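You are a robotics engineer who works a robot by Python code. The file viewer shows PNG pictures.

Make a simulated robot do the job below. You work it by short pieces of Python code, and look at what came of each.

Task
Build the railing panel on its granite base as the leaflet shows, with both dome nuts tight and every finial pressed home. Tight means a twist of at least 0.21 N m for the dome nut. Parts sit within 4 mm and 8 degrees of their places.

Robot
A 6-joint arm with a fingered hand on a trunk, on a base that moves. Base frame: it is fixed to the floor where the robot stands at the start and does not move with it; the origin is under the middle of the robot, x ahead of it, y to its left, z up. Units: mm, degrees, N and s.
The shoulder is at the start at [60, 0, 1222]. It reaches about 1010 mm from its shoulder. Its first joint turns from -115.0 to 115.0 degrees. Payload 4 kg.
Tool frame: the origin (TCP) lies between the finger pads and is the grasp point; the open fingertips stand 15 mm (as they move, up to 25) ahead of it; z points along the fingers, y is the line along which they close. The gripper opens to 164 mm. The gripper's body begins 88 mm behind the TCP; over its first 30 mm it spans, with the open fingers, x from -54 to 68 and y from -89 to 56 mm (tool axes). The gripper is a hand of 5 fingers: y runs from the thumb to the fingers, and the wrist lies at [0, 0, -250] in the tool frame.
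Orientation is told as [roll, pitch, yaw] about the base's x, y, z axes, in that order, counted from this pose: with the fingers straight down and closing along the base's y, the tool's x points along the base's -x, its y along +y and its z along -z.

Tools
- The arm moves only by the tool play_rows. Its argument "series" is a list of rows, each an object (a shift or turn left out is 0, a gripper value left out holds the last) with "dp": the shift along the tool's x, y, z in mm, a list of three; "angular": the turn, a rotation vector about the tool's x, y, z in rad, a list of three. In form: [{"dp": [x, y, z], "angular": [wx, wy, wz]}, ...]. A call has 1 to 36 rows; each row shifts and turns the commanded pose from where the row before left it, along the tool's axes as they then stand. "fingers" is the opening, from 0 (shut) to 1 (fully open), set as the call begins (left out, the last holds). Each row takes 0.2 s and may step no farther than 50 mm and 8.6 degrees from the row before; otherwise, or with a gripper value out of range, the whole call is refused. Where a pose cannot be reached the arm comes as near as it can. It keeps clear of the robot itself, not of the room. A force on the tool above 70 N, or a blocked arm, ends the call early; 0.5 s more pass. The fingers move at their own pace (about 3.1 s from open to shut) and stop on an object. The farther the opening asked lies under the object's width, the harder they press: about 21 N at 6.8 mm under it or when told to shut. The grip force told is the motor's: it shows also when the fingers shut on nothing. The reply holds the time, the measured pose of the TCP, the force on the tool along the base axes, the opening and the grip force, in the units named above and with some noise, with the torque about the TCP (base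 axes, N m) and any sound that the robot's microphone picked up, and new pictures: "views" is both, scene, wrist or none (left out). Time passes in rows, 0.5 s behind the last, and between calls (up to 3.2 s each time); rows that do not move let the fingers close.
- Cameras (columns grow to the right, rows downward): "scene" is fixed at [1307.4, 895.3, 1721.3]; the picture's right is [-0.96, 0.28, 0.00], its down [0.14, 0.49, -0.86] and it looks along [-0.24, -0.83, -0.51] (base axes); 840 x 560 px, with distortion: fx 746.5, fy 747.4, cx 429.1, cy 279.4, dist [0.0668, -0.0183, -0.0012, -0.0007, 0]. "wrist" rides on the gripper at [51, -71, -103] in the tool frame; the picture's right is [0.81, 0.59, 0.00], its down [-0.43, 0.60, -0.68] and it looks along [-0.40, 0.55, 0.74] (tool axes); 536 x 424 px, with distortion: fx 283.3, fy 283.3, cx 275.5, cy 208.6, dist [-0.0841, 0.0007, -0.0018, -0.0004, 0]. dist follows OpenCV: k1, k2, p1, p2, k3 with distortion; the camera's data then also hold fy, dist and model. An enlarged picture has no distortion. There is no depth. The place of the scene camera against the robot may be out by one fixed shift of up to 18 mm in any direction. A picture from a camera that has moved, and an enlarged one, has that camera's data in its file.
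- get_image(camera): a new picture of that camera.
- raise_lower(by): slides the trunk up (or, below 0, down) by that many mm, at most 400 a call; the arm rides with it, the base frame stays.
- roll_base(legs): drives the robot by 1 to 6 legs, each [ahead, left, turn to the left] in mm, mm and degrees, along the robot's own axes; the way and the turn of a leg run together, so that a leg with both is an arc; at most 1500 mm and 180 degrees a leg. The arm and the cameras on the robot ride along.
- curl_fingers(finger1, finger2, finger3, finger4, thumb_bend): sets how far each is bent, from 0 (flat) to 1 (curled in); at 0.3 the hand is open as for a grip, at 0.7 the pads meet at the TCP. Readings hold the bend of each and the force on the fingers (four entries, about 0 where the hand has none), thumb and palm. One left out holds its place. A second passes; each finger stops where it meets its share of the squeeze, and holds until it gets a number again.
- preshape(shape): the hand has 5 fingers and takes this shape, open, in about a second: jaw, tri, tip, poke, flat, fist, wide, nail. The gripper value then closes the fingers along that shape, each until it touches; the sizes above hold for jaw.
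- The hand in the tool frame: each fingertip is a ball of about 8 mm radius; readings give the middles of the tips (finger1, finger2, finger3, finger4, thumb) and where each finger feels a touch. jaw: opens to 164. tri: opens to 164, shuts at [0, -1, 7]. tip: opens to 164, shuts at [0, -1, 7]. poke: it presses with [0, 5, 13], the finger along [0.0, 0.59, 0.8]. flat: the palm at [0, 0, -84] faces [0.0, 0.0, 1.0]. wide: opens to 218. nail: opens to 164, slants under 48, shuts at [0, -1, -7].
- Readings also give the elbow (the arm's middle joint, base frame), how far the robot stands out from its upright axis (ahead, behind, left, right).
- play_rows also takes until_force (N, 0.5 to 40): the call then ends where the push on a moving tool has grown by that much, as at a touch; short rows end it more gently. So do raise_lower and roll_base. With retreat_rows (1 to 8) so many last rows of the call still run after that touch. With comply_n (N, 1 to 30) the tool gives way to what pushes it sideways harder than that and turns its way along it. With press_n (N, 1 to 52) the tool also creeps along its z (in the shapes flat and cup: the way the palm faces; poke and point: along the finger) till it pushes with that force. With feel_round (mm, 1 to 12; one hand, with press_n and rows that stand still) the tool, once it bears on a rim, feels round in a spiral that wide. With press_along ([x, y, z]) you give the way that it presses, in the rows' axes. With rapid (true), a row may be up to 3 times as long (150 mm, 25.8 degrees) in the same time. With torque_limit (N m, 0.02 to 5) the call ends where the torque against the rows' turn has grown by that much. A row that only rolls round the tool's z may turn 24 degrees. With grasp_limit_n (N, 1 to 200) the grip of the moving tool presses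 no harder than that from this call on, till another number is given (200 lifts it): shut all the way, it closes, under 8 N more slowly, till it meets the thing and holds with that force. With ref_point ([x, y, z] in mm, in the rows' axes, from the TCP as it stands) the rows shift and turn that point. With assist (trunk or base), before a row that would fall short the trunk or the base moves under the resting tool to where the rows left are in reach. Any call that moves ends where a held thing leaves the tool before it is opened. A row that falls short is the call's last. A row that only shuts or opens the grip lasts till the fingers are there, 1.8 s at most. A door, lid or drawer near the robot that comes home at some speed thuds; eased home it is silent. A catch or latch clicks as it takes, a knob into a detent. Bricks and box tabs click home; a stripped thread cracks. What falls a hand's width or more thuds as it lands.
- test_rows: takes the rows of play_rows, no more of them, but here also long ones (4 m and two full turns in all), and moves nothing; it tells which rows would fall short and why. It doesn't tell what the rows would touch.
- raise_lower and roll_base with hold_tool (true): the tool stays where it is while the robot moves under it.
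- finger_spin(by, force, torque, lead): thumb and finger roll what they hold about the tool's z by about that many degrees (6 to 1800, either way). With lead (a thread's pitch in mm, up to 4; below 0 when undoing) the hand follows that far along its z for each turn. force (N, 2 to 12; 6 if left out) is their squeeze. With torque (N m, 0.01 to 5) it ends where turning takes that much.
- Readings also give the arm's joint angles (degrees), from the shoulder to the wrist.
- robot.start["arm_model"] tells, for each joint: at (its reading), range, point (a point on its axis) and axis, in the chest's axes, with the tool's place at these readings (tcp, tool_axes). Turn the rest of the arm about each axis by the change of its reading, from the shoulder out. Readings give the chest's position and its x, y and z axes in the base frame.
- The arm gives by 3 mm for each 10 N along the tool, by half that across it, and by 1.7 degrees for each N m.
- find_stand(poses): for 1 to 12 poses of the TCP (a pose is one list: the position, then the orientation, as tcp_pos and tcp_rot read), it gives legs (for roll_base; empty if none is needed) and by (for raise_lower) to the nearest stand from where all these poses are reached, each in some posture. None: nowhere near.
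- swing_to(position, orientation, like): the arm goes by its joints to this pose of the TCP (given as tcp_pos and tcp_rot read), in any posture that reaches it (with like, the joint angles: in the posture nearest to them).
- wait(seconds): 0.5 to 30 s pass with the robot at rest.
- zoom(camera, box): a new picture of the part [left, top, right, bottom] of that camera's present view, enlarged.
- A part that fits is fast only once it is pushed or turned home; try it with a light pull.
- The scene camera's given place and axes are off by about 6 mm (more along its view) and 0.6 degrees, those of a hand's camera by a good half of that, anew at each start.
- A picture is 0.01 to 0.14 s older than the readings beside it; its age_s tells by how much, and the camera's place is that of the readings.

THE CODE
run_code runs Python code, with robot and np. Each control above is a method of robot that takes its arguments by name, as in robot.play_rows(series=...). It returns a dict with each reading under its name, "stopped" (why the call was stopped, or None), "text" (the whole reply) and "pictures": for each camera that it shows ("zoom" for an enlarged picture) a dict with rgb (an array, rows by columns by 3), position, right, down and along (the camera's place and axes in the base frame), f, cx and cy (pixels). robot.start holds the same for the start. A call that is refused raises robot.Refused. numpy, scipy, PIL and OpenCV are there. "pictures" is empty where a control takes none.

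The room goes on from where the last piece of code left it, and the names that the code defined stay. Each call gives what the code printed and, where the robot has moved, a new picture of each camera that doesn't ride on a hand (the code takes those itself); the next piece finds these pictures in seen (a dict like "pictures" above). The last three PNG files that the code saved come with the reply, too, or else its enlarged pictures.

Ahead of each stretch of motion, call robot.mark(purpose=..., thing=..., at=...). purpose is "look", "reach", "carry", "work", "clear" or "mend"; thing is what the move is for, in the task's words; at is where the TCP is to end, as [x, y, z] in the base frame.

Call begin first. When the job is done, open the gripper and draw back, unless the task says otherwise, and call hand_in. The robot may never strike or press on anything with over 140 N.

Request:
begin()

```text
The code runs in /workdir/runs/start0.
time_s: 0.0
tcp_pos: [467.0, -225.4, 1163.7]
tcp_rot: [0.0, 0.1, 0.0]
wrist_force: [-0.1, -0.9, -0.2]
moment: [0.02, -0.03, 0.02]
width: 163.8
finger_force: 0.0
shape: jaw
bend: [0.3, 0.3, 0.3, 0.3, 0.3]
finger forces: [0.0, 0.1, 0.0, 0.0, 0.0, 0.0]
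fingertips: [[84.9, -27.5, 7.0], [53.3, 73.9, 6.8], [-53.4, 72.8, 7.3], [-84.9, -27.5, 7.5], [0.5, -90.2, 6.9]]
joint angles: [29.1, 8.1, 0.0, 109.4, 0.0, 62.5, -119.0]
elbow: [139.5, -42.6, 1566.9]
trunk travel left (down, up): [-750.0, 240.0]
robot x, y, heading: [0.6, 3.8, -0.0]
stands out: [564.0, 308.0, 308.0, 324.0]
chest position: [2.1, 0.6, 1222.3]
chest axes: [[1.0, 0.0, -0.0009], [0.0, 1.0, -0.0001], [0.0009, 0.0001, 1.0]]
at 0 s; pictures: scene
```

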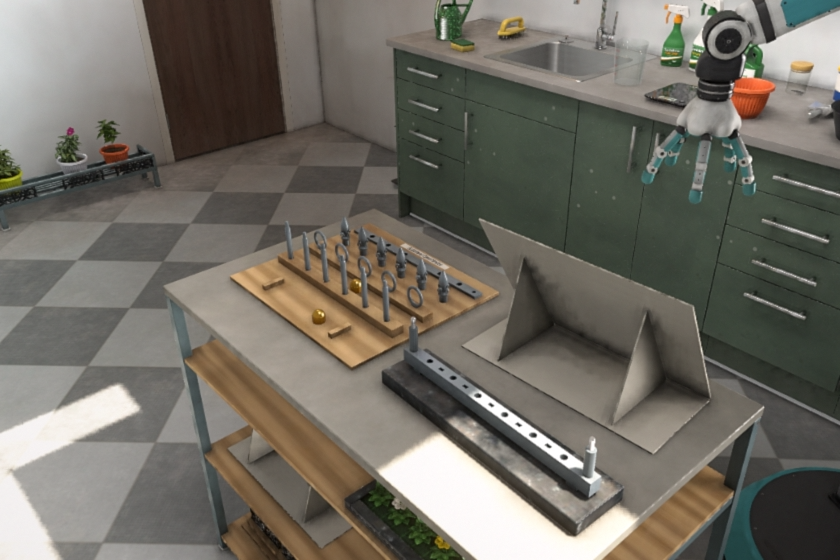

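```python
import json
print({k:(v if k!='pictures' else None) for k,v in robot.start.items()})
from PIL import Image
def save(p,name):
    Image.fromarray(np.asarray(p['rgb']).astype(np.uint8)).save(name)
for k,p in robot.start['pictures'].items():
    print(k,{a:b for a,b in p.items() if a!='rgb'})
z1=robot.zoom(camera='scene',box=[220,190,510,383])
z2=robot.zoom(camera='scene',box=[360,300,660,540])
w=robot.get_image(camera='wrist')
save(z1['pictures']['zoom'],'z1.png');save(z2['pictures']['zoom'],'z2.png');save(w['pictures']['wrist'],'w.png')
print({a:b for a,b in z1['pictures']['zoom'].items() if a!='rgb'}, z1['pictures']['zoom']['rgb'].shape)
print({a:b for a,b in w['pictures']['wrist'].items() if a!='rgb'})
```

```text
{'stopped': None, 'text': 'time_s: 0.0\ntcp_pos: [467.0, -225.4, 1163.7]\ntcp_rot: [0.0, 0.1, 0.0]\nwrist_force: [-0.1, -0.9, -0.2]\nmoment: [0.02, -0.03, 0.02]\nwidth: 163.8\nfinger_force: 0.0\nshape: jaw\nbend: [0.3, 0.3, 0.3, 0.3, 0.3]\nfinger forces: [0.0, 0.1, 0.0, 0.0, 0.0, 0.0]\nfingertips: [[84.9, -27.5, 7.0], [53.3, 73.9, 6.8], [-53.4, 72.8, 7.3], [-84.9, -27.5, 7.5], [0.5, -90.2, 6.9]]\njoint angles: [29.1, 8.1, 0.0, 109.4, 0.0, 62.5, -119.0]\nelbow: [139.5, -42.6, 1566.9]\ntrunk travel left (down, up): [-750.0, 240.0]\nrobot x, y, heading: [0.6, 3.8, -0.0]\nstands out: [564.0, 308.0, 308.0, 324.0]\nchest position: [2.1, 0.6, 1222.3]\nchest axes: [[1.0, 0.0, -0.0009], [0.0, 1.0, -0.0001], [0.0009, 0.0001, 1.0]]', 'time_s': 0.0, 'tcp_pos': [467.0, -225.4, 1163.7], 'tcp_rot': [0.0, 0.1, 0.0], 'wrist_force': [-0.1, -0.9, -0.2], 'moment': [0.02, -0.03, 0.02], 'width': 163.8, 'finger_force': 0.0, 'shape': 'jaw', 'bend': [0.3, 0.3, 0.3, 0.3, 0.3], 'finger forces': [0.0, 0.1, 0.0, 0.0, 0.0, 0.0], 'fingertips': [[84.9, -27.5, 7.0], [53.3, 73.9, 6.8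], [-53.4, 72.8, 7.3], [-84.9, -27.5, 7.5], [0.5, -90.2, 6.9]], 'joint angles': [29.1, 8.1, 0.0, 109.4, 0.0, 62.5, -119.0], 'elbow': [139.5, -42.6, 1566.9], 'trunk travel left (down, up)': [-750.0, 240.0], 'robot x, y, heading': [0.6, 3.8, -0.0], 'stands out': [564.0, 308.0, 308.0, 324.0], 'chest position': [2.1, 0.6, 1222.3], 'chest axes': [[1.0, 0.0, -0.0009], [0.0, 1.0, -0.0001], [0.0009, 0.0001, 1.0]], 'pictures': None, 'arm_model': {'at': [29.05, 8.07, 0.0, 109.4, -0.01, 62.53, -119.05], 'range': [[-112.0, 112.0], [-18.0, 155.0], [0.0, 0.0], [2.0, 147.0], [-164.0, 164.0], [-81.0, 81.0], [-172.0, 172.0]], 'point': [[59.0, -0.2, -99.6], [58.9, -0.2, 0.4], [71.8, -7.4, 105.2], [135.6, -43.0, 344.3], [251.6, -107.5, 319.3], [465.0, -225.9, 192.7], [465.0, -225.9, 122.7]], 'axis': [[0.0009, 0.0001, -1.0], [0.4856, 0.8742, 0.0006], [0.0, 0.0, 0.0], [0.4856, 0.8742, 0.0006], [0.7761, -0.4308, -0.4605], [0.4855, 0.8742, 0.0004], [0.0009, 0.0, -1.0]], 'slides': [False, False, False, False, False, False, False], 'tcp': [465.2, -225.9, -57.3], 'tool_axes': [[-1.0, 0.0, -0.0009], [0.0, 1.0, 0.0], [0.0009, 0.0, -1.0]]}}
scene {'position': array([1307.4,  895.3, 1721.3]), 'right': array([-0.9595,  0.2819,  0.    ]), 'down': array([ 0.1438,  0.4895, -0.8601]), 'along': array([-0.2424, -0.8252, -0.5102]), 'f': 746.5, 'cx': 429.1, 'cy': 279.4, 'fy': 747.4, 'dist': array([ 0.0668, -0.0183, -0.0012, -0.0007,  0.    ]), 'model': 'radial', 'age_s': 0.036}
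wrist {'position': array([ 414.8, -295.4, 1268.4]), 'right': array([-0.8086,  0.5884,  0.0016]), 'down': array([0.4341, 0.5947, 0.6766]), 'along': array([ 0.3972,  0.5478, -0.7363]), 'f': 283.3, 'cx': 275.5, 'cy': 208.6, 'fy': 283.3, 'dist': array([-0.0841,  0.0007, -0.0018, -0.0004,  0.    ]), 'model': 'radial', 'age_s': 0.049}
{'position': array([1307.4,  895.3, 1721.3]), 'right': array([-0.9595,  0.2819,  0.    ]), 'down': array([ 0.1438,  0.4895, -0.8601]), 'along': array([-0.2424, -0.8252, -0.5102]), 'f': 2171.6, 'cx': 604.7, 'cy': 261.4, 'age_s': 0.036} (564, 840, 3)
{'position': array([ 414.8, -295.4, 1268.4]), 'right': array([-0.8086,  0.5884,  0.0016]), 'down': array([0.4341, 0.5947, 0.6766]), 'along': array([ 0.3972,  0.5478, -0.7363]), 'f': 283.3, 'cx': 275.5, 'cy': 208.6, 'fy': 283.3, 'dist': array([-0.0841,  0.0007, -0.0018, -0.0004,  0.    ]), 'model': 'radial', 'age_s': 0.049}
at 0 s; pictures: z1.png, z2.png, w.png
```

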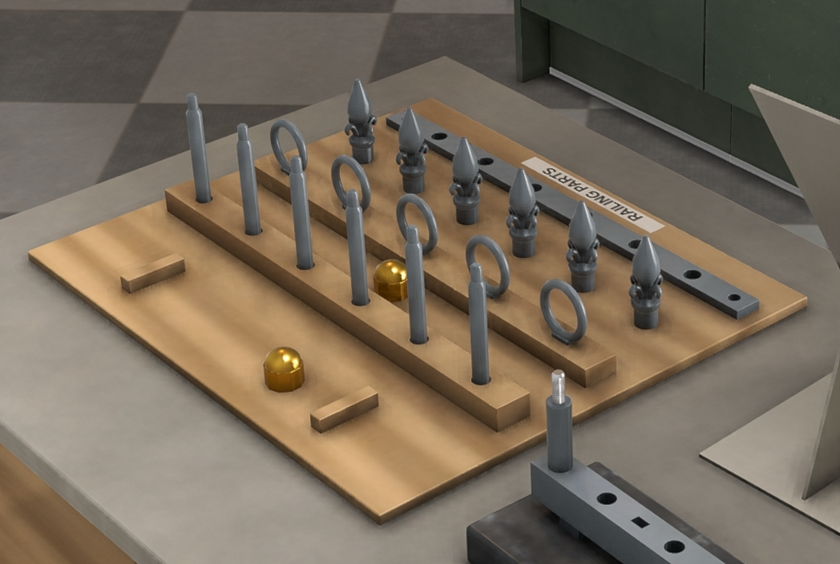

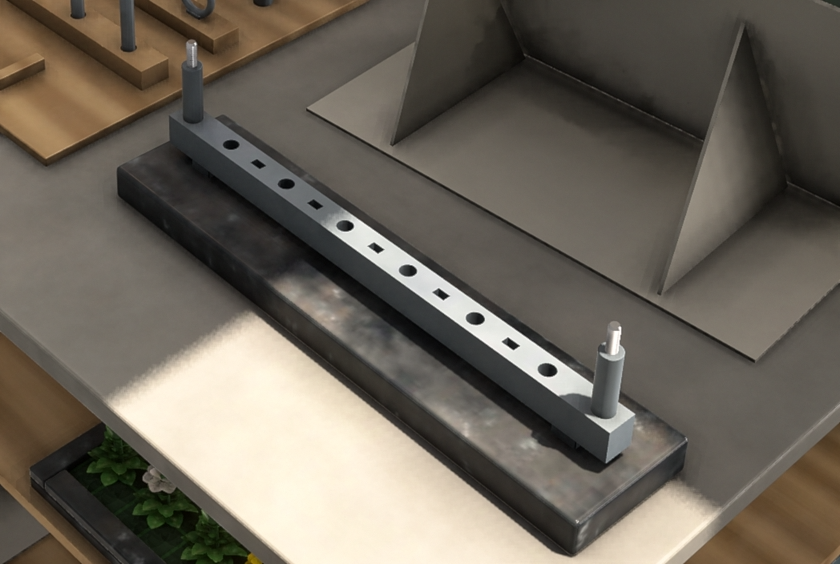

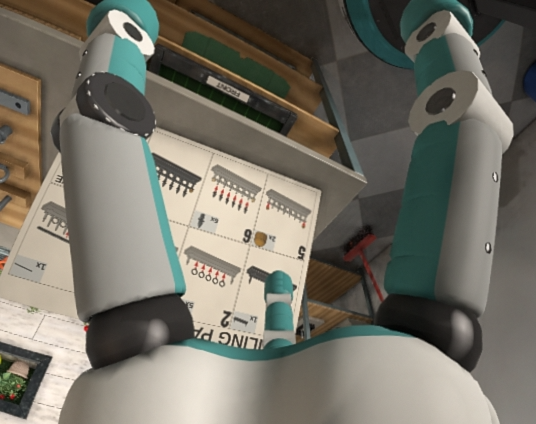

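```python
def sv(p,name,rot=0,scale=1):
    im=Image.fromarray(np.asarray(p['rgb']).astype(np.uint8))
    if rot: im=im.rotate(rot,expand=True)
    if scale!=1: im=im.resize((int(im.width*scale),int(im.height*scale)),Image.LANCZOS)
    im.save(name)
z=robot.zoom(camera='wrist',box=[140,130,340,350])
sv(z['pictures']['zoom'],'z1.png',180,1.5)
z=robot.zoom(camera='wrist',box=[0,120,200,340])
sv(z['pictures']['zoom'],'z2.png',180,1.5)
print(z['pictures']['zoom']['rgb'].shape)
```

```text
(421, 536, 3)
at 0 s; pictures: z1.png, z2.png
```

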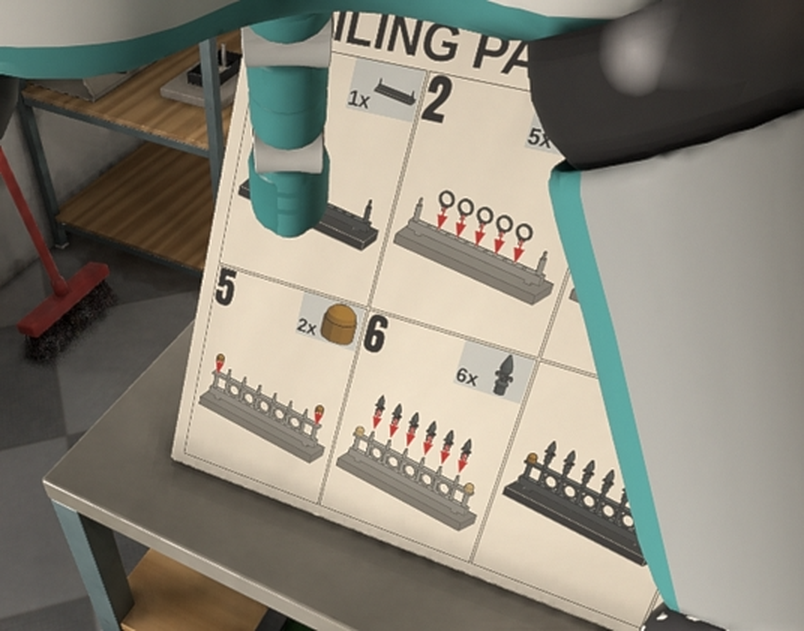

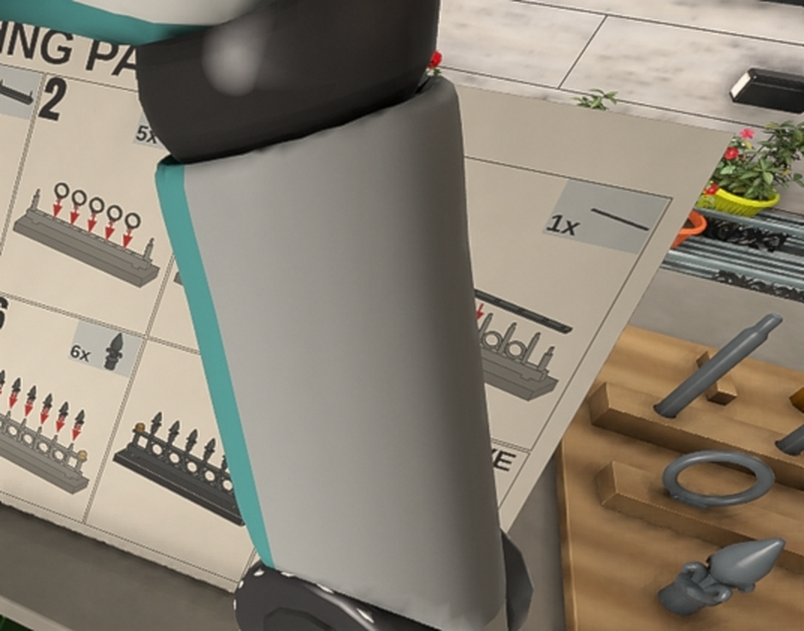

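```python
import cv2
from scipy.spatial.transform import Rotation as Rot
np.set_printoptions(precision=2,suppress=True)
def camR(p): return np.array([p['right'],p['down'],p['along']],float)
def ray(p,u,v):
    f=p['f'];fy=p.get('fy',f)
    if 'dist' in p and p['dist'] is not None:
        K=np.array([[f,0,p['cx']],[0,fy,p['cy']],[0,0,1.]])
        xy=cv2.undistortPoints(np.array([[[u,v]]],float),K,np.array(p['dist'],float)).ravel()
    else: xy=[(u-p['cx'])/f,(v-p['cy'])/fy]
    d=camR(p).T@np.array([xy[0],xy[1],1.]); return np.array(p['position'],float),d/np.linalg.norm(d)
def proj(p,X):
    X=np.atleast_2d(np.array(X,float))
    c=(X-np.array(p['position']))@camR(p).T
    f=p['f'];fy=p.get('fy',f)
    x=c[:,0]/c[:,2];y=c[:,1]/c[:,2]
    if 'dist' in p and p['dist'] is not None:
        k1,k2,p1,p2,k3=p['dist'];r2=x*x+y*y;g=1+k1*r2+k2*r2*r2+k3*r2**3
        x,y=x*g+2*p1*x*y+p2*(r2+2*x*x),y*g+p1*(r2+2*y*y)+2*p2*x*y
    return np.squeeze(np.stack([f*x+p['cx'],fy*y+p['cy']],1))
def onz(p,u,v,z):
    o,d=ray(p,u,v); return o+d*(z-o[2])/d[2]
def tri(*rs):
    A=np.zeros((3,3));b=np.zeros(3)
    for o,d in rs:
        M=np.eye(3)-np.outer(d,d);A+=M;b+=M@o
    X=np.linalg.solve(A,b)
    return X,[round(float(np.linalg.norm(np.cross(X-o,d))),2) for o,d in rs]
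S0=robot.start['pictures']['scene'];W0=w['pictures']['wrist']
print(tri(ray(S0,763,408),ray(W0,366,180)))
print(tri(ray(S0,480,219),ray(W0,1,289)))
zs={}
def zoom(cam,box,name=None,**k):
    p=robot.zoom(camera=cam,box=[float(b) for b in box])['pictures']['zoom']
    if name: sv(p,name,**k)
    return p
ZA=zoom('scene',[310,205,450,298],'z1.png')
ZB=zoom('scene',[360,250,500,343],'z2.png')
ZW=zoom('wrist',[0,130,100,250],'z3.png')
```

```text
(array([457.68,  68.15, 843.3 ]), [7.59, 7.59])
(array([ 864.81, -267.08, 1108.31]), [6.65, 6.65])
at 0 s; pictures: z1.png, z2.png, z3.png
```

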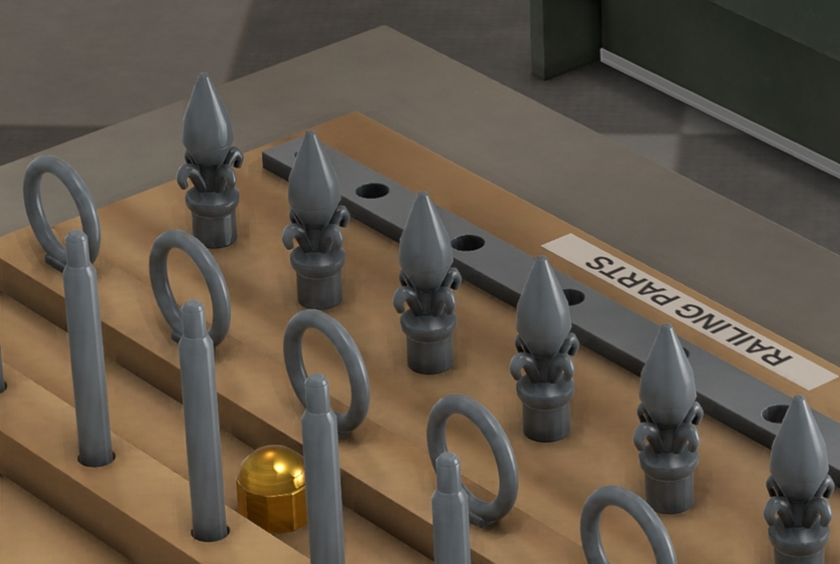

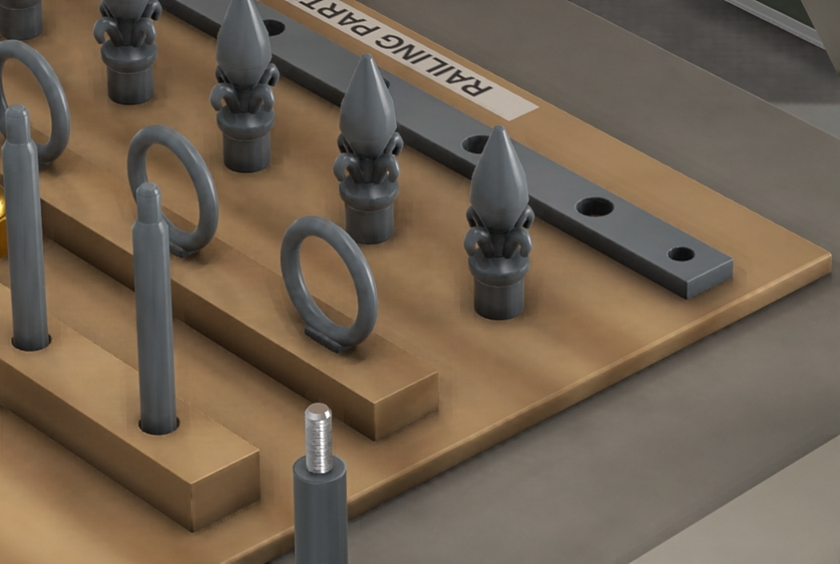

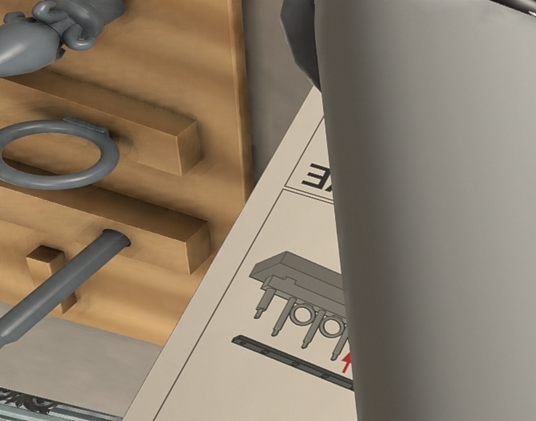

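```python
zt=843
for n,(u,v) in dict(tc1=(763,408),tc2=(164,288),tc3=(374,209),tray1=(230,276),tray2=(352,367),tray3=(498,294),tray4=(369,223),lf1=(462,347),lf2=(657,452),lf3=(711,400),base1=(382,381),base2=(577,537),base3=(622,501),nut1=(319,320),nut2=(356,290)).items():
    print(n,onz(S0,u,v,zt))
print(tri(ray(ZB,376,403),ray(ZW,178,137)))
print(tri(ray(ZB,437,374),ray(ZW,197,122)))
print(tri(ray(ZB,190,485),ray(ZW,186,240)))
print(tri(ray(ZB,259,451),ray(ZW,207,222)))
print(tri(ray(ZB,159,425),ray(ZW,116,239)))
```

```text
tc1 [448.87  69.31 843.  ]
tc2 [1471.29 -656.15  843.  ]
tc3 [ 928.5  -929.66  843.  ]
tray1 [1327.44 -669.49  843.  ]
tray2 [1125.34 -250.54  843.  ]
tray3 [ 760.56 -420.69  843.  ]
tray4 [ 960.16 -849.47  843.  ]
lf1 [ 901.58 -252.69  843.  ]
lf2 [686.48 115.99 843.  ]
lf3 [523.27  25.71 843.  ]
base1 [1079.88 -192.41  843.  ]
base2 [890.44 237.3  843.  ]
base3 [794.11 194.46 843.  ]
nut1 [1160.18 -429.78  843.  ]
nut2 [1061.13 -526.79  843.  ]
(array([ 954.11, -350.21,  861.44]), [2.07, 2.07])
(array([ 930.79, -349.19,  867.46]), [4.54, 4.54])
(array([1028.72, -316.15,  863.85]), [2.24, 2.24])
(array([1002.16, -316.93,  868.44]), [5.98, 5.98])
(array([1035.27, -337.8 ,  877.87]), [0.29, 0.29])
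at 0 s; pictures: none, as the robot has not moved
```

```python
th=np.radians(25.3)
U=np.array([np.cos(th),np.sin(th),0]);V=np.array([-np.sin(th),np.cos(th),0]);Z=np.array([0,0,1.])
def T(X): X=np.array(X,float);return np.array([X@U,X@V,X[2]])
def B(u,v,z): return U*u+V*v+Z*z
for n,(u,v,z) in dict(cab1=(400,214,0),cab2=(838,428,0),cab3=(703,355,0),ctr1=(386,42,900),ctr2=(838,163,900),tc1=(763,408,zt),tc2=(164,288,zt),tc3=(374,209,zt),rb=(724,545,250)).items():
    print(n,onz(S0,u,v,z),T(onz(S0,u,v,z)))
ZC=zoom('scene',[380,305,520,398],'z1.png')
ZD=zoom('scene',[500,420,640,513],'z2.png')
ZE=zoom('scene',[640,0,840,220],'z3.png')
```

```text
cab1 [  446.36 -2582.68     0.  ] [ -700.18 -2525.71     0.  ]
cab2 [-545.89 -570.83    0.  ] [-737.48 -282.79    0.  ]
cab3 [ -357.77 -1047.56     0.  ] [-771.14 -794.19    0.  ]
ctr1 [  507.87 -2523.97   900.  ] [ -619.48 -2498.92   900.  ]
ctr2 [-383.76 -725.99  900.  ] [-657.21 -492.36  900.  ]
tc1 [448.87  69.31 843.  ] [ 435.43 -129.16  843.  ]
tc2 [1471.29 -656.15  843.  ] [ 1049.76 -1221.98   843.  ]
tc3 [ 928.5  -929.66  843.  ] [  442.14 -1237.29   843.  ]
rb [282.13 -91.15 250.  ] [ 216.11 -202.97  250.  ]
at 0 s; pictures: z1.png, z2.png, z3.png
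```

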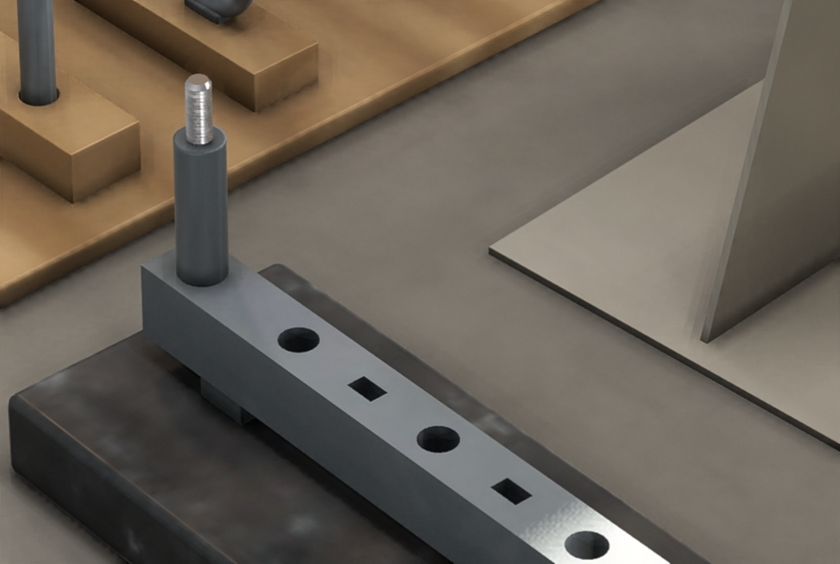

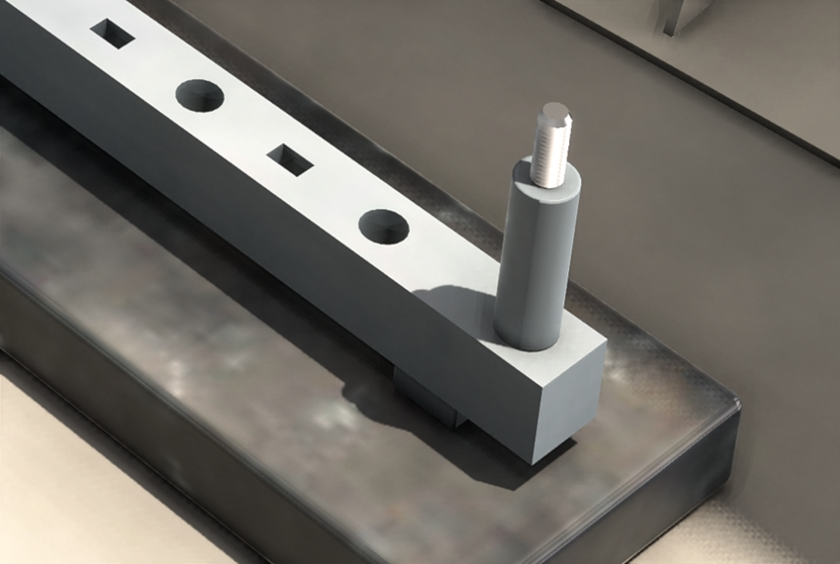

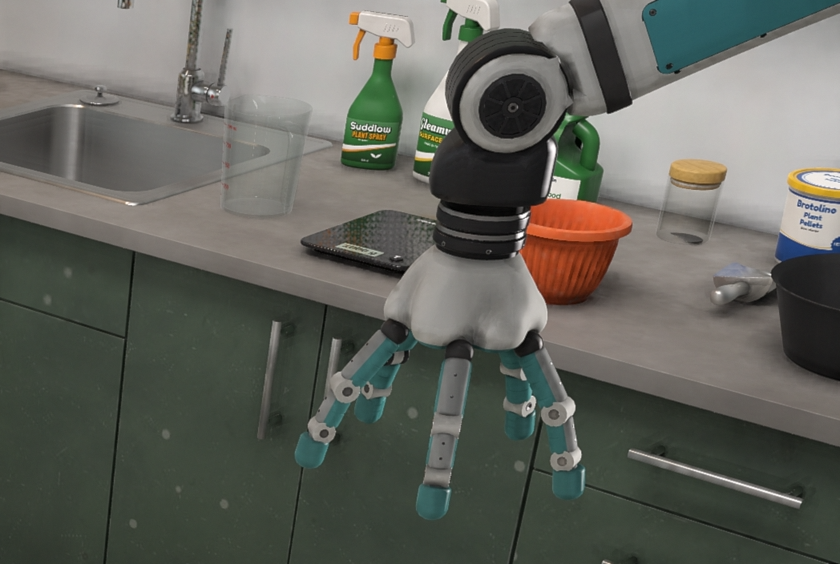

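```python
def vert(p,bot,top,z0):
    X=onz(p,*bot,z0);o,d=ray(p,*top)
    t=((X-o)[:2]@d[:2])/(d[:2]@d[:2]);return (o+t*d)[2]
zt=846
zg=vert(ZD,(728,487),(738,402),zt);print('granite top',zg)
for zr in (895,900,905):
    print(zr,[T(onz(ZD,*q,zr)).round(1).tolist() for q in [(541,386),(606,340),(528,336),(384,226),(290,160),(200,95),(113,33)]])
    print(zr,[T(onz(ZC,*q,zr)).round(1).tolist() for q in [(141,265),(203,272),(298,339),(367,388),(438,439),(511,491),(587,545)]])
print('granite',[T(onz(ZD,738,402,zg)),T(onz(ZC,10,400,zg)),T(onz(ZC,274,263,zg)),T(onz(S0,577,523,zg))])
print('rail h',vert(ZD,(541,386),(533,464),903),'post',vert(ZD,(528,336),(547,178),903),vert(ZD,(528,336),(556,110),903))
ztr=vert(ZB,(829,272),(831,255),zt);print('tray',ztr)
print('rack ring',vert(ZB,(376,440),(376,403),ztr),'rack bar',vert(ZB,(193,530),(190,485),ztr),'toprail',vert(ZB,(689,298),(689,281),ztr))
```

```text
granite top 875.5696379150738
895 [[854.1, -189.3, 895.0], [829.7, -188.1, 895.0], [843.1, -201.9, 895.0], [839.9, -250.5, 895.0], [839.4, -282.4, 895.0], [838.4, -314.6, 895.0], [837.6, -346.5, 895.0]]
895 [[843.3, -631.9, 895.0], [831.2, -616.2, 895.0], [832.1, -570.6, 895.0], [832.9, -538.6, 895.0], [833.8, -506.5, 895.0], [834.6, -474.7, 895.0], [835.3, -442.6, 895.0]]
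900 [[858.4, -186.6, 900.0], [834.1, -185.5, 900.0], [847.5, -199.1, 900.0], [844.3, -247.5, 900.0], [843.8, -279.2, 900.0], [842.8, -311.1, 900.0], [842.0, -342.9, 900.0]]
900 [[847.7, -626.5, 900.0], [835.7, -610.9, 900.0], [836.6, -565.7, 900.0], [837.3, -533.9, 900.0], [838.2, -501.9, 900.0], [839.0, -470.3, 900.0], [839.7, -438.4, 900.0]]
905 [[862.7, -183.9, 905.0], [838.6, -182.8, 905.0], [851.8, -196.4, 905.0], [848.7, -244.5, 905.0], [848.2, -276.0, 905.0], [847.2, -307.7, 905.0], [846.4, -339.3, 905.0]]
905 [[852.0, -621.2, 905.0], [840.1, -605.7, 905.0], [841.0, -560.7, 905.0], [841.7, -529.1, 905.0], [842.6, -497.4, 905.0], [843.4, -465.9, 905.0], [844.1, -434.2, 905.0]]
granite [array([ 804.84, -163.36,  875.57]), array([ 901.44, -625.54,  875.57]), array([ 793.84, -625.14,  875.57]), array([ 911.38, -165.99,  875.57])]
rail h 876.5812557752928 post 955.1252214120132 976.8561999322185
tray 853.4124967313695
rack ring 868.7383619641516 rack bar 871.7220494028762 toprail 860.6830766430505
at 0 s; pictures: none, as the robot has not moved
```

```python
Z1=z1['pictures']['zoom']
print('bars',[T(onz(Z1,*q,871.7)).round(1).tolist() for q in [(481,379),(418,339),(360,301),(305,265),(253,231),(204,199)]])
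print('bar h',vert(ZB,(159,425),(147,185),871.7),vert(ZB,(159,425),(150,218),871.7))
print('fin',[T(onz(Z1,*q,853.4)).round(1).tolist() for q in [(646,322),(583,285),(523,251),(467,218),(414,187),(363,157)]])
print('fin h',[vert(ZB,(498,308),q,853.4) for q in [(499,126),(499,190),(499,240),(499,272)]])
print('ring',T(onz(ZB,329,342,868.7)),vert(ZB,(329,342),(329,283),868.7),vert(ZB,(329,342),(327,219),868.7))
print('toprail',[T(onz(ZB,*q,860.7)).round(1).tolist() for q in [(689,281),(733,258),(681,254),(594,206),(480,145)]],[T(onz(ZA,*q,860.7)).round(1).tolist() for q in [(263,153),(372,190),(467,242)]])
print('nuts',T(onz(Z1,284,382,853.4)),T(onz(Z1,392,292,853.4)),vert(Z1,(284,382),(283,349),853.4))
print('tray',[T(onz(Z1,*q,853.4)).round(1).tolist() for q in [(28,252),(380,516),(806,297),(429,98)]])
ZF=zoom('scene',[270,265,410,358],'z1.png')
ZG=zoom('scene',[255,205,395,298],'z2.png')
```

```text
bars [[785.0, -755.9, 871.7], [786.4, -826.8, 871.7], [786.8, -897.1, 871.7], [787.2, -967.5, 871.7], [787.6, -1037.8, 871.7], [788.1, -1107.5, 871.7]]
bar h 966.7461388318462 954.0190734178395
fin [[627.9, -755.3, 853.4], [628.0, -826.7, 853.4], [629.4, -897.1, 853.4], [629.5, -967.9, 853.4], [629.7, -1038.2, 853.4], [629.8, -1109.5, 853.4]]
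fin h [np.float64(929.4816522801161), np.float64(903.1476237385847), np.float64(882.2614073136615), np.float64(868.7474372629024)]
ring [ 705.85 -759.31  868.7 ] 893.1394869872659 919.225910070763
toprail [[573.6, -713.0, 860.7], [550.4, -713.6, 860.7], [562.7, -728.2, 860.7], [562.9, -774.1, 860.7], [564.2, -835.7, 860.7]] [[579.3, -1143.7, 860.7], [565.8, -1086.1, 860.7], [565.2, -1024.0, 860.7]]
nuts [ 876.08 -868.44  853.4 ] [ 744.   -916.12  853.4 ] 881.4009786284995
tray [[922.2, -1155.6, 853.4], [918.7, -696.1, 853.4], [512.7, -700.4, 853.4], [518.6, -1161.6, 853.4]]
at 0 s; pictures: z1.png, z2.png
```

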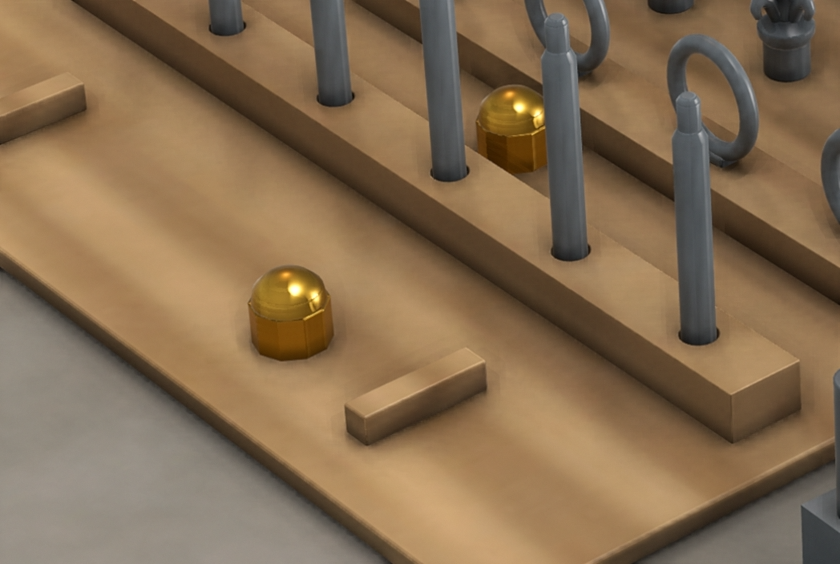

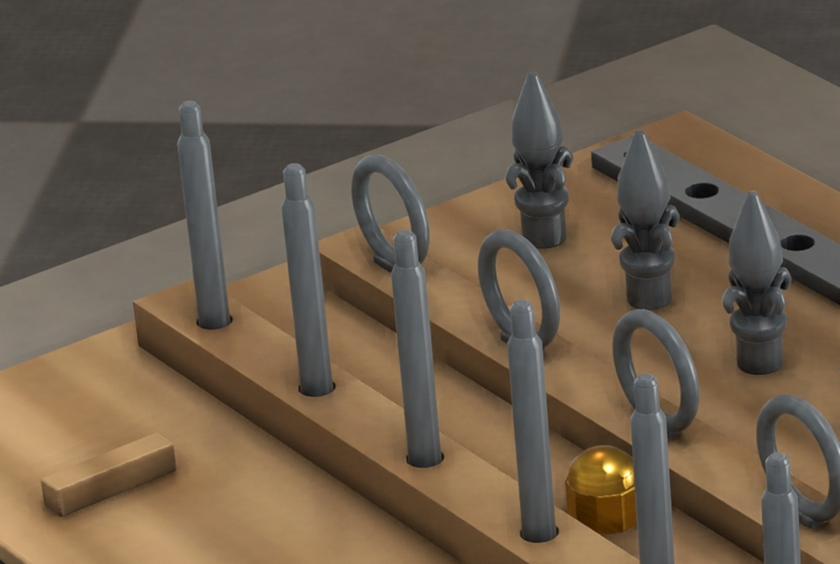

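```python
R0=np.diag([-1.,1,-1])
def toolR(rpy): return Rot.from_euler('xyz',rpy,degrees=True).as_matrix()@R0
def rpy_of(R): return Rot.from_matrix(R@R0.T).as_euler('xyz',degrees=True)
st=robot.start
tips=np.array(st['tcp_pos'])+np.array(st['fingertips'])@toolR(st['tcp_rot']).T
print(proj(ZE,tips))
ZE2=zoom('scene',[630,130,770,223],'z1.png')
print(proj(ZE2,tips))
Rw=toolR(st['tcp_rot'])
print(Rw.T@(W0['position']-st['tcp_pos']),camR(W0)@Rw)
```

```text
[[496.26 436.34]
 [543.91 494.4 ]
 [410.17 512.6 ]
 [294.92 462.67]
 [352.06 418.08]]
[[544.13 248.79]
 [655.85 384.91]
 [342.32 427.58]
 [ 72.12 310.53]
 [206.08 206.  ]]
[  52.38  -70.   -104.61] [[ 0.81  0.59 -0.  ]
 [-0.43  0.59 -0.68]
 [-0.4   0.55  0.74]]
at 0 s; pictures: z1.png
```

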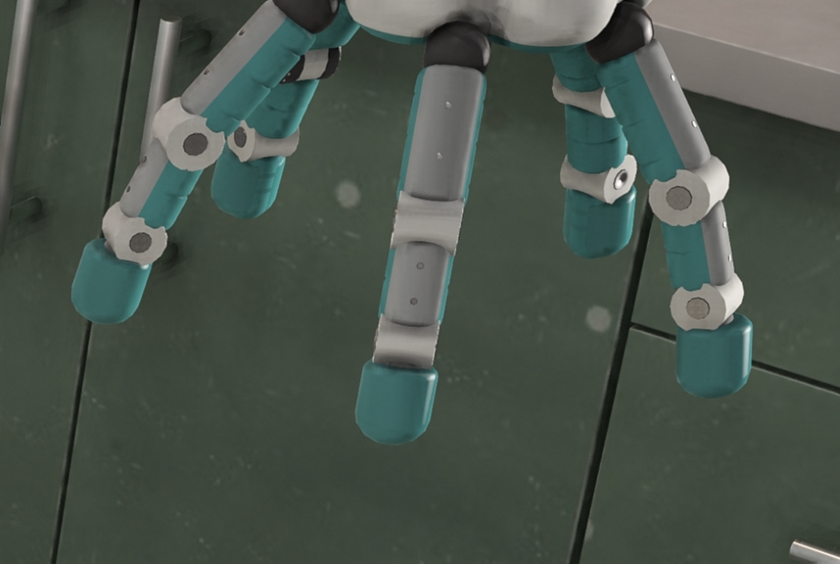

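```python
LOG=[]
def rd(r,show=True):
    global last
    last=r;LOG.append({k:v for k,v in r.items() if k not in('pictures','text')})
    if show:
        print('T',T(r['tcp_pos']).round(1),'rot',r['tcp_rot'],'F',T(r['wrist_force']).round(1),'M',T(r['moment']).round(2),'w',r['width'],'gf',r['finger_force'],'stop',r['stopped'],'t',r['time_s'])
    return r
def leg_to(u,v,hd):
    x,y,h=last['robot x, y, heading']
    d=B(u,v,0)[:2]-np.array([x,y]);a=np.radians(h);dt=np.radians(hd-h)
    c,s=np.cos(a),np.sin(a);dl=np.array([c*d[0]+s*d[1],-s*d[0]+c*d[1]])
    if abs(dt)>1e-3:
        M=np.array([[np.sin(dt),-(1-np.cos(dt))],[1-np.cos(dt),np.sin(dt)]])/dt;dl=np.linalg.solve(M,dl)
    return [float(dl[0]),float(dl[1]),float(hd-h)]
last=robot.start
robot.mark(purpose='reach',thing='first ring',at=B(715,-770,925).tolist())
r=rd(robot.raise_lower(by=70))
r=rd(robot.preshape(shape='tip'));print(r['text'])
lg=leg_to(70,-371,17.7);print(lg)
r=rd(robot.roll_base(legs=[lg]));print(r['text'])
W1=robot.get_image(camera='wrist')['pictures']['wrist'];sv(W1,'w.png',180,1.5)
print(T(list(r['robot x, y, heading'][:2])+[0]))
```

```text
T [ 326.6 -404.  1232. ] rot [0.0, 0.1, 0.0] F [ 0.6 -1.3 -0.4] M [-0.02  0.01 -0.01] w 163.8 gf 0.0 stop None t 1.4
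T [ 326.5 -403.9 1232.5] rot [0.0, 0.1, 0.0] F [0.1 0.4 0.9] M [ 0.02 -0.02  0.02] w 163.8 gf 0.0 stop None t 2.3
time_s: 2.3
tcp_pos: [467.8, -225.6, 1232.5]
tcp_rot: [0.0, 0.1, 0.0]
wrist_force: [-0.1, 0.4, 0.9]
moment: [0.03, -0.01, 0.02]
width: 163.8
finger_force: 0.0
shape: tip
bend: [0.0, 0.3, 0.3, 0.0, 0.23]
finger forces: [0.1, 0.0, 0.0, 0.0, 0.0, 0.1]
fingertips: [[111.8, -35.7, -10.2], [53.3, 73.9, 6.8], [-53.4, 72.8, 7.3], [-111.4, -35.5, -9.6], [0.5, -90.2, 6.9]]
joint angles: [29.0, 8.1, 0.0, 109.4, 0.0, 62.5, -119.0]
elbow: [138.4, -43.6, 1636.5]
trunk travel left (down, up): [-820.0, 170.0]
robot x, y, heading: [0.6, 3.8, -0.0]
stands out: [592.0, 308.0, 308.0, 324.0]
chest position: [1.3, -0.0, 1290.9]
chest axes: [[1.0, 0.0, -0.0009], [0.0, 1.0, -0.0001], [0.0009, 0.0001, 1.0]]
[171.6983797200307, -341.0082616416094, 17.7]
T [ 501.5 -657.5 1234.6] rot [-0.2, 0.1, 17.8] F [ 0.1 -0.6  0.5] M [0.03 0.03 0.03] w 163.8 gf 0.1 stop None t 4.8
time_s: 4.8
tcp_pos: [734.4, -380.1, 1234.6]
tcp_rot: [-0.2, 0.1, 17.8]
wrist_force: [0.4, -0.5, 0.5]
moment: [0.01, 0.04, 0.03]
width: 163.8
finger_force: 0.1
shape: tip
bend: [0.0, 0.3, 0.3, 0.0, 0.3]
finger forces: [0.1, 0.0, 0.0, 0.0, 0.1, 0.0]
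fingertips: [[112.6, -36.4, -10.9], [53.3, 73.9, 6.8], [-53.4, 72.8, 7.3], [-113.4, -36.7, -11.0], [0.5, -90.2, 6.9]]
joint angles: [29.0, 8.0, 0.0, 109.5, 0.0, 62.6, -119.0]
elbow: [365.5, -309.0, 1634.6]
trunk travel left (down, up): [-820.0, 170.0]
robot x, y, heading: [223.1, -310.6, 17.7]
stands out: [592.0, 316.0, 308.0, 323.0]
chest position: [221.5, -310.3, 1292.3]
chest axes: [[0.9525, 0.3046, -0.0004], [-0.3046, 0.9525, -0.0011], [0.0, 0.0011, 1.0]]
[  68.96 -376.15    0.  ]
at 5 s; pictures: scene, w.png
```

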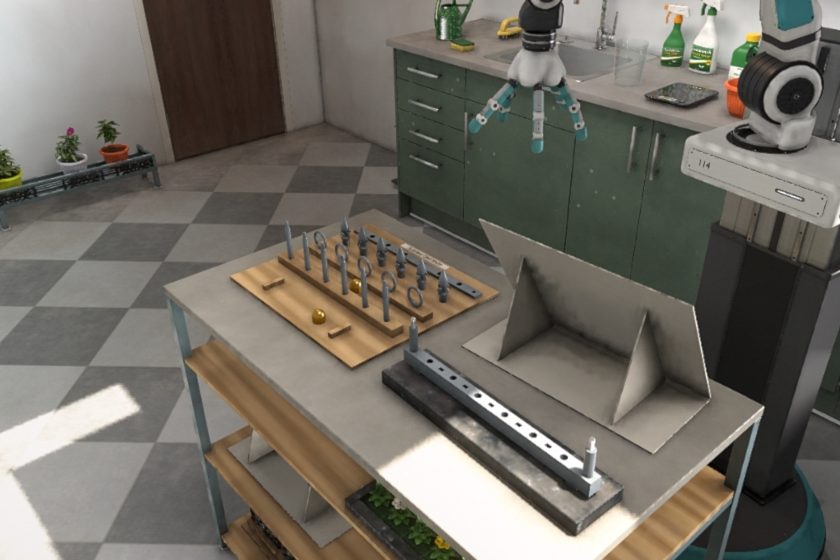

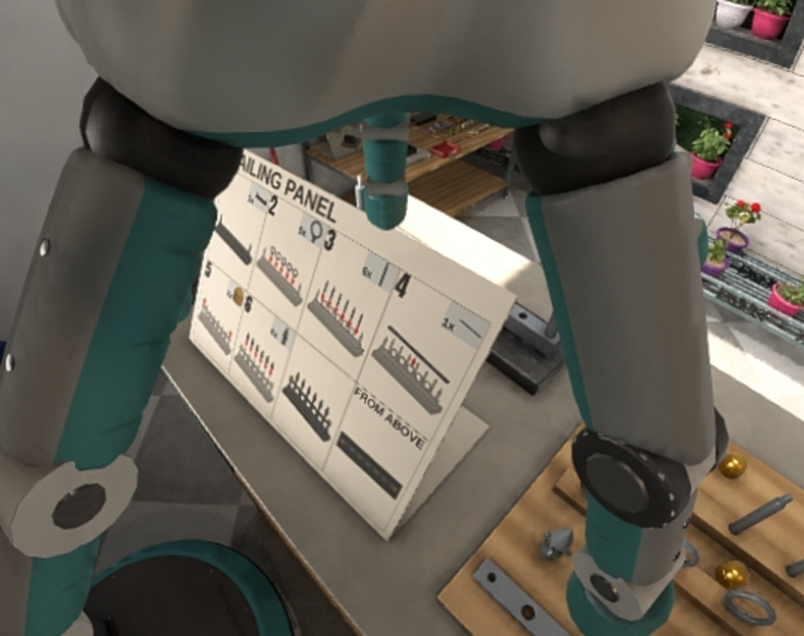

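```python
ZL1=zoom('wrist',[185,150,345,290],'z1.png',rot=180,scale=1.8)
ZL2=zoom('wrist',[235,65,365,195],'z2.png',rot=180,scale=1.8)
ZL3=zoom('wrist',[0,0,260,180],'z3.png',scale=1.8)
```

```text
at 5 s; pictures: z1.png, z2.png, z3.png
```

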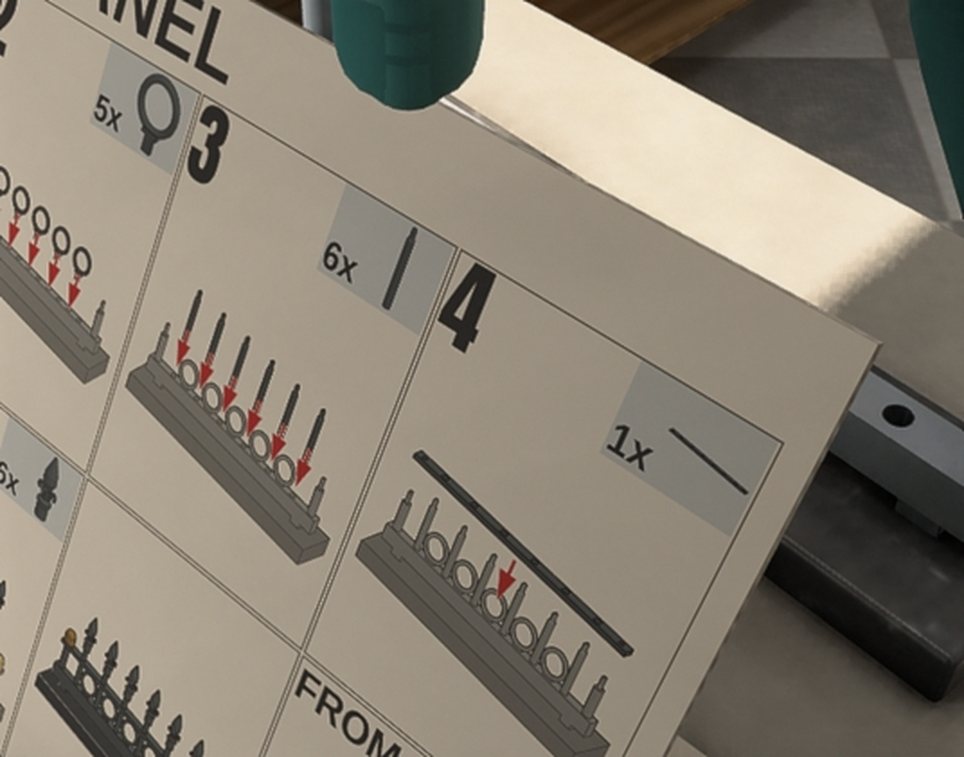

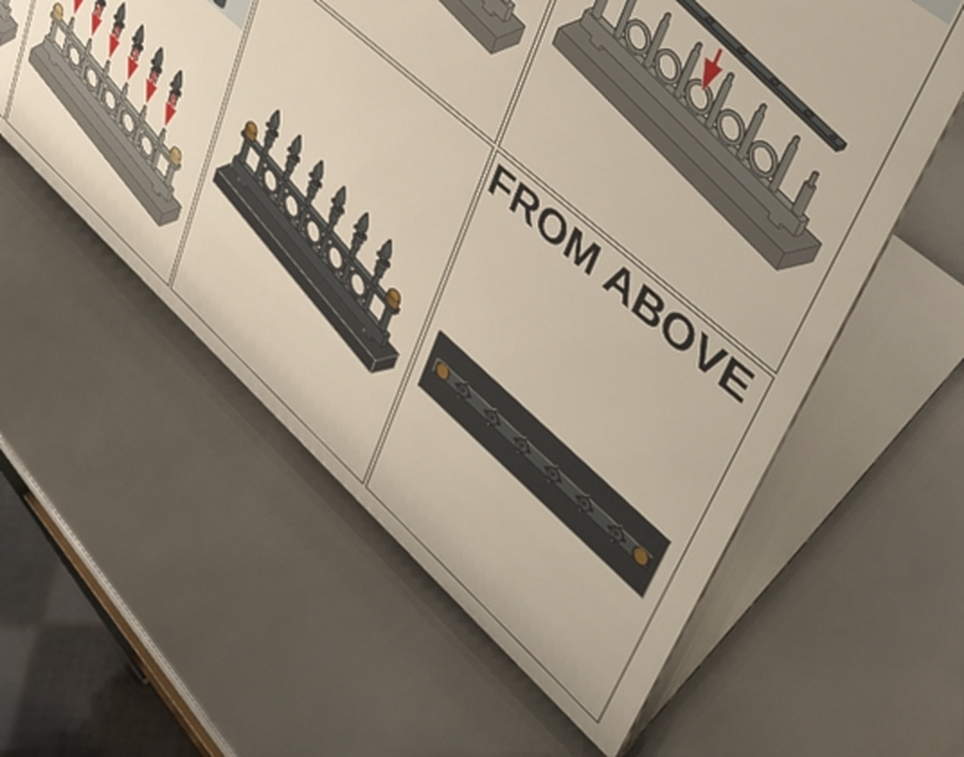

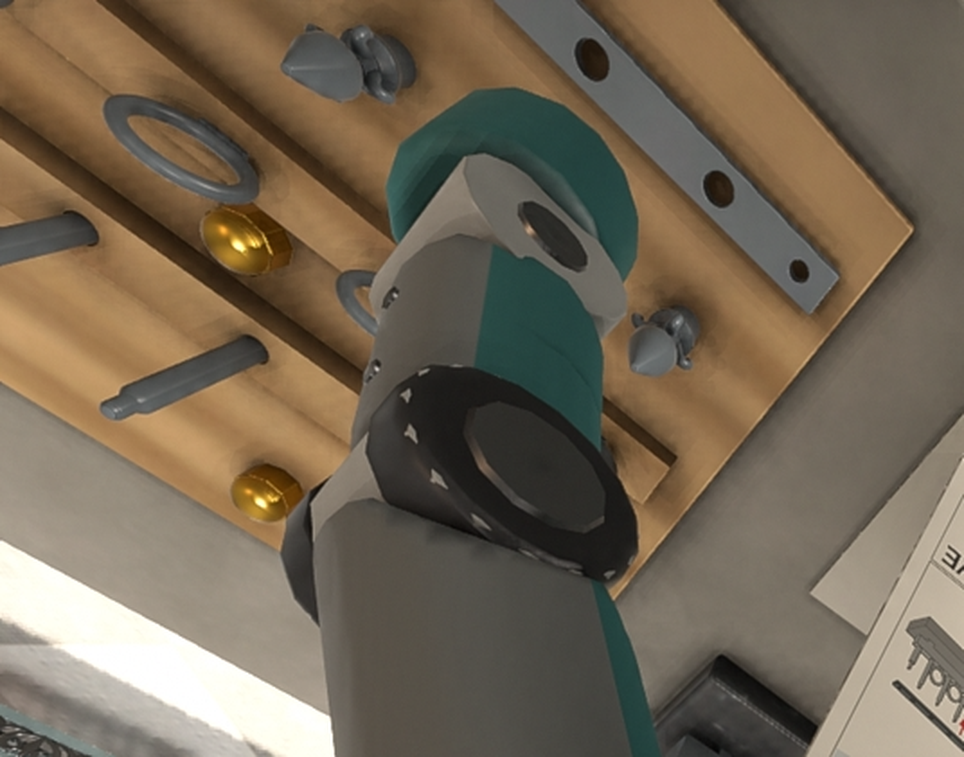

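```python
from scipy.optimize import least_squares
OBS=[]  # (point, pic, kind, group, u, v, sigma_px)
def ob(name,p,grp,u,v,s=1.5): OBS.append((name,{k:x for k,x in p.items() if k!='rgb'},grp,u,v,s))
KNOWN={}
def corr(p,grp,cal=None):
    cal=cal or CAL
    q=dict(p);Rc=camR(p)
    if grp=='S':
        d=cal['S'];q['position']=np.array(p['position'])+d[:3];Rn=Rot.from_rotvec(np.radians(d[3:])).as_matrix()@Rc
    else:
        d=cal['W']+cal.get(grp,np.zeros(6));q['position']=np.array(p['position'])+Rc.T@d[:3];Rn=Rot.from_rotvec(np.radians(d[3:])).as_matrix()@Rc
    q['right'],q['down'],q['along']=Rn;return q
CAL={'S':np.zeros(6),'W':np.zeros(6)};PTS={}
EXTRA=[]
def solve(verbose=True):
    global CAL,PTS
    grps=['S','W']+sorted({o[2] for o in OBS if o[2]!='S'})
    names=sorted({o[0] for o in OBS})
    P0={}
    for n in names:
        rs=[ray(corr(o[1],o[2]),o[3],o[4]) for o in OBS if o[0]==n]
        P0[n]=PTS[n] if n in PTS else KNOWN[n][0] if n in KNOWN else (tri(*rs)[0] if len({o[2] for o in OBS if o[0]==n})>1 else rs[0][0]+rs[0][1]*(900-rs[0][0][2])/rs[0][1][2])
    x0=np.concatenate([CAL.get(g,np.zeros(6)) for g in grps]+[P0[n] for n in names])
    def un(x):
        return {g:x[6*i:6*i+6] for i,g in enumerate(grps)},{n:x[6*len(grps)+3*i:6*len(grps)+3*i+3] for i,n in enumerate(names)}
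    def res(x):
        c,P=un(x);r=[];cache={}
        for n,p,g,u,v,s in OBS:
            key=(g,p['f'],p['cx'],p['cy'])
            if key not in cache: cache[key]=corr(p,g,c)
            r+=list((proj(cache[key],P[n])-[u,v])/s)
        r+=list(c['S']/[12,12,12,.5,.5,.5])+list(c['W']/[2.5,2.5,2.5,.3,.3,.3])
        for g in grps[2:]: r+=list(c[g]/[.4,.4,.4,.06,.06,.06])
        for n in names:
            if n in KNOWN: r+=list((P[n]-KNOWN[n][0])/KNOWN[n][1])
            else: r+=list((P[n]-P0[n])/500)
        for f in EXTRA: r+=list(f(P))
        return np.array(r)
    s=least_squares(res,x0,loss='soft_l1',f_scale=2.0)
    CAL,PTS=un(s.x)
    if verbose:
        print('S',CAL['S'],'W',CAL['W'],'cost',s.cost)
        rr=res(s.x)
        for i,o in enumerate(OBS):
            if np.hypot(*rr[2*i:2*i+2])>2.5: print('  big',o[0],o[2],rr[2*i:2*i+2]*o[5])
def rot18(p,u,v,s=1.8): h,w_=p['rgb'].shape[:2];return (w_-1-((u+.5)/s-.5),h-1-((v+.5)/s-.5))
def sc(u,v,s=1.8): return ((u+.5)/s-.5,(v+.5)/s-.5)
for n,a,b in [('tr_e',(681,254),(799,270)),('tr_1',(594,206),(718,188)),('tr_c1',(689,281),(810,314)),('tr_c2',(733,258),(840,277)),('tray_c',(831,255),(913,228)),('rr1',(437,374),(676,458)),('rr2',(376,403),(645,500)),('fin1',(499,127),(645,362))]:
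    ob(n,ZB,'S',*a);ob(n,ZL3,'w1',*sc(*b),1 if n!='fin1' else 3)
ob('rr1',ZW,'w0',197,122);ob('rr2',ZW,'w0',178,137)
ob('br1',ZB,'S',259,451);ob('br1',ZW,'w0',207,222);ob('br2',ZB,'S',190,485);ob('br2',ZW,'w0',186,240)
ob('h1',ZC,'S',298,339);ob('h1',ZL1,'w1',*rot18(ZL1,898,415))
ob('lf',S0,'S',479.5,218.5,1);ob('lf',ZL1,'w1',*rot18(ZL1,880,343));ob('lf',W0,'w0',1,289,2)
ob('lfb',ZC,'S',489,250);ob('lfb',ZL3,'w1',*sc(810,593))
ob('tc1',S0,'S',763.5,407.5,1);ob('tc1',W0,'w0',366,180,1)
ob('bar2t',ZF,'S',557,18,2);ob('bar2t',ZL3,'w1',*sc(106,409),2)
for i,(q) in enumerate([(596,233),(713,372),(394,417),(104,298),(244,193)]):
    ob('tip%d'%i,ZE2,'S',*q,10);KNOWN['tip%d'%i]=(tips[i],1.)
solve()
for n in PTS: print(n,T(PTS[n]))
```

```text
S [ 1.2  -3.06 -7.85  0.01  0.34  0.15] W [-0.36  2.04 -6.45  0.33  0.13  0.25] cost 152.69192934270626
  big rr1 w1 [-1.18  2.77]
  big rr2 w1 [ -1.21 -13.73]
  big rr1 w0 [-5.94 -0.95]
  big rr2 w0 [5.13 2.01]
  big br1 w0 [-9.55  1.38]
  big br2 w0 [ 4.3  -1.18]
  big bar2t w1 [88.1  -1.22]
bar2t [ 775.31 -861.68  939.34]
br1 [ 783.03 -720.93  869.3 ]
br2 [ 807.06 -729.56  863.71]
fin1 [ 642.91 -757.07  926.2 ]
h1 [ 860.46 -553.22  912.86]
lf [ 682.57 -615.85 1110.24]
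lfb [ 723.26 -613.96  846.97]
rr1 [ 703.59 -720.25  866.  ]
rr2 [ 725.43 -728.56  860.94]
tc1 [ 449.09 -136.91  843.52]
tip0 [ 237.3  -391.79 1156.83]
tip1 [ 309.18 -313.49 1156.92]
tip2 [ 405.22 -360.13 1156.13]
tip3 [ 391.09 -464.7  1155.85]
tip4 [ 286.99 -484.79 1156.65]
tr_1 [ 579.49 -774.46  860.92]
tr_c1 [ 590.17 -713.35  861.3 ]
tr_c2 [ 567.11 -713.78  861.31]
tr_e [ 578.94 -728.91  860.9 ]
tray_c [ 527.72 -702.24  851.9 ]
at 5 s; pictures: none, as the robot has not moved
```

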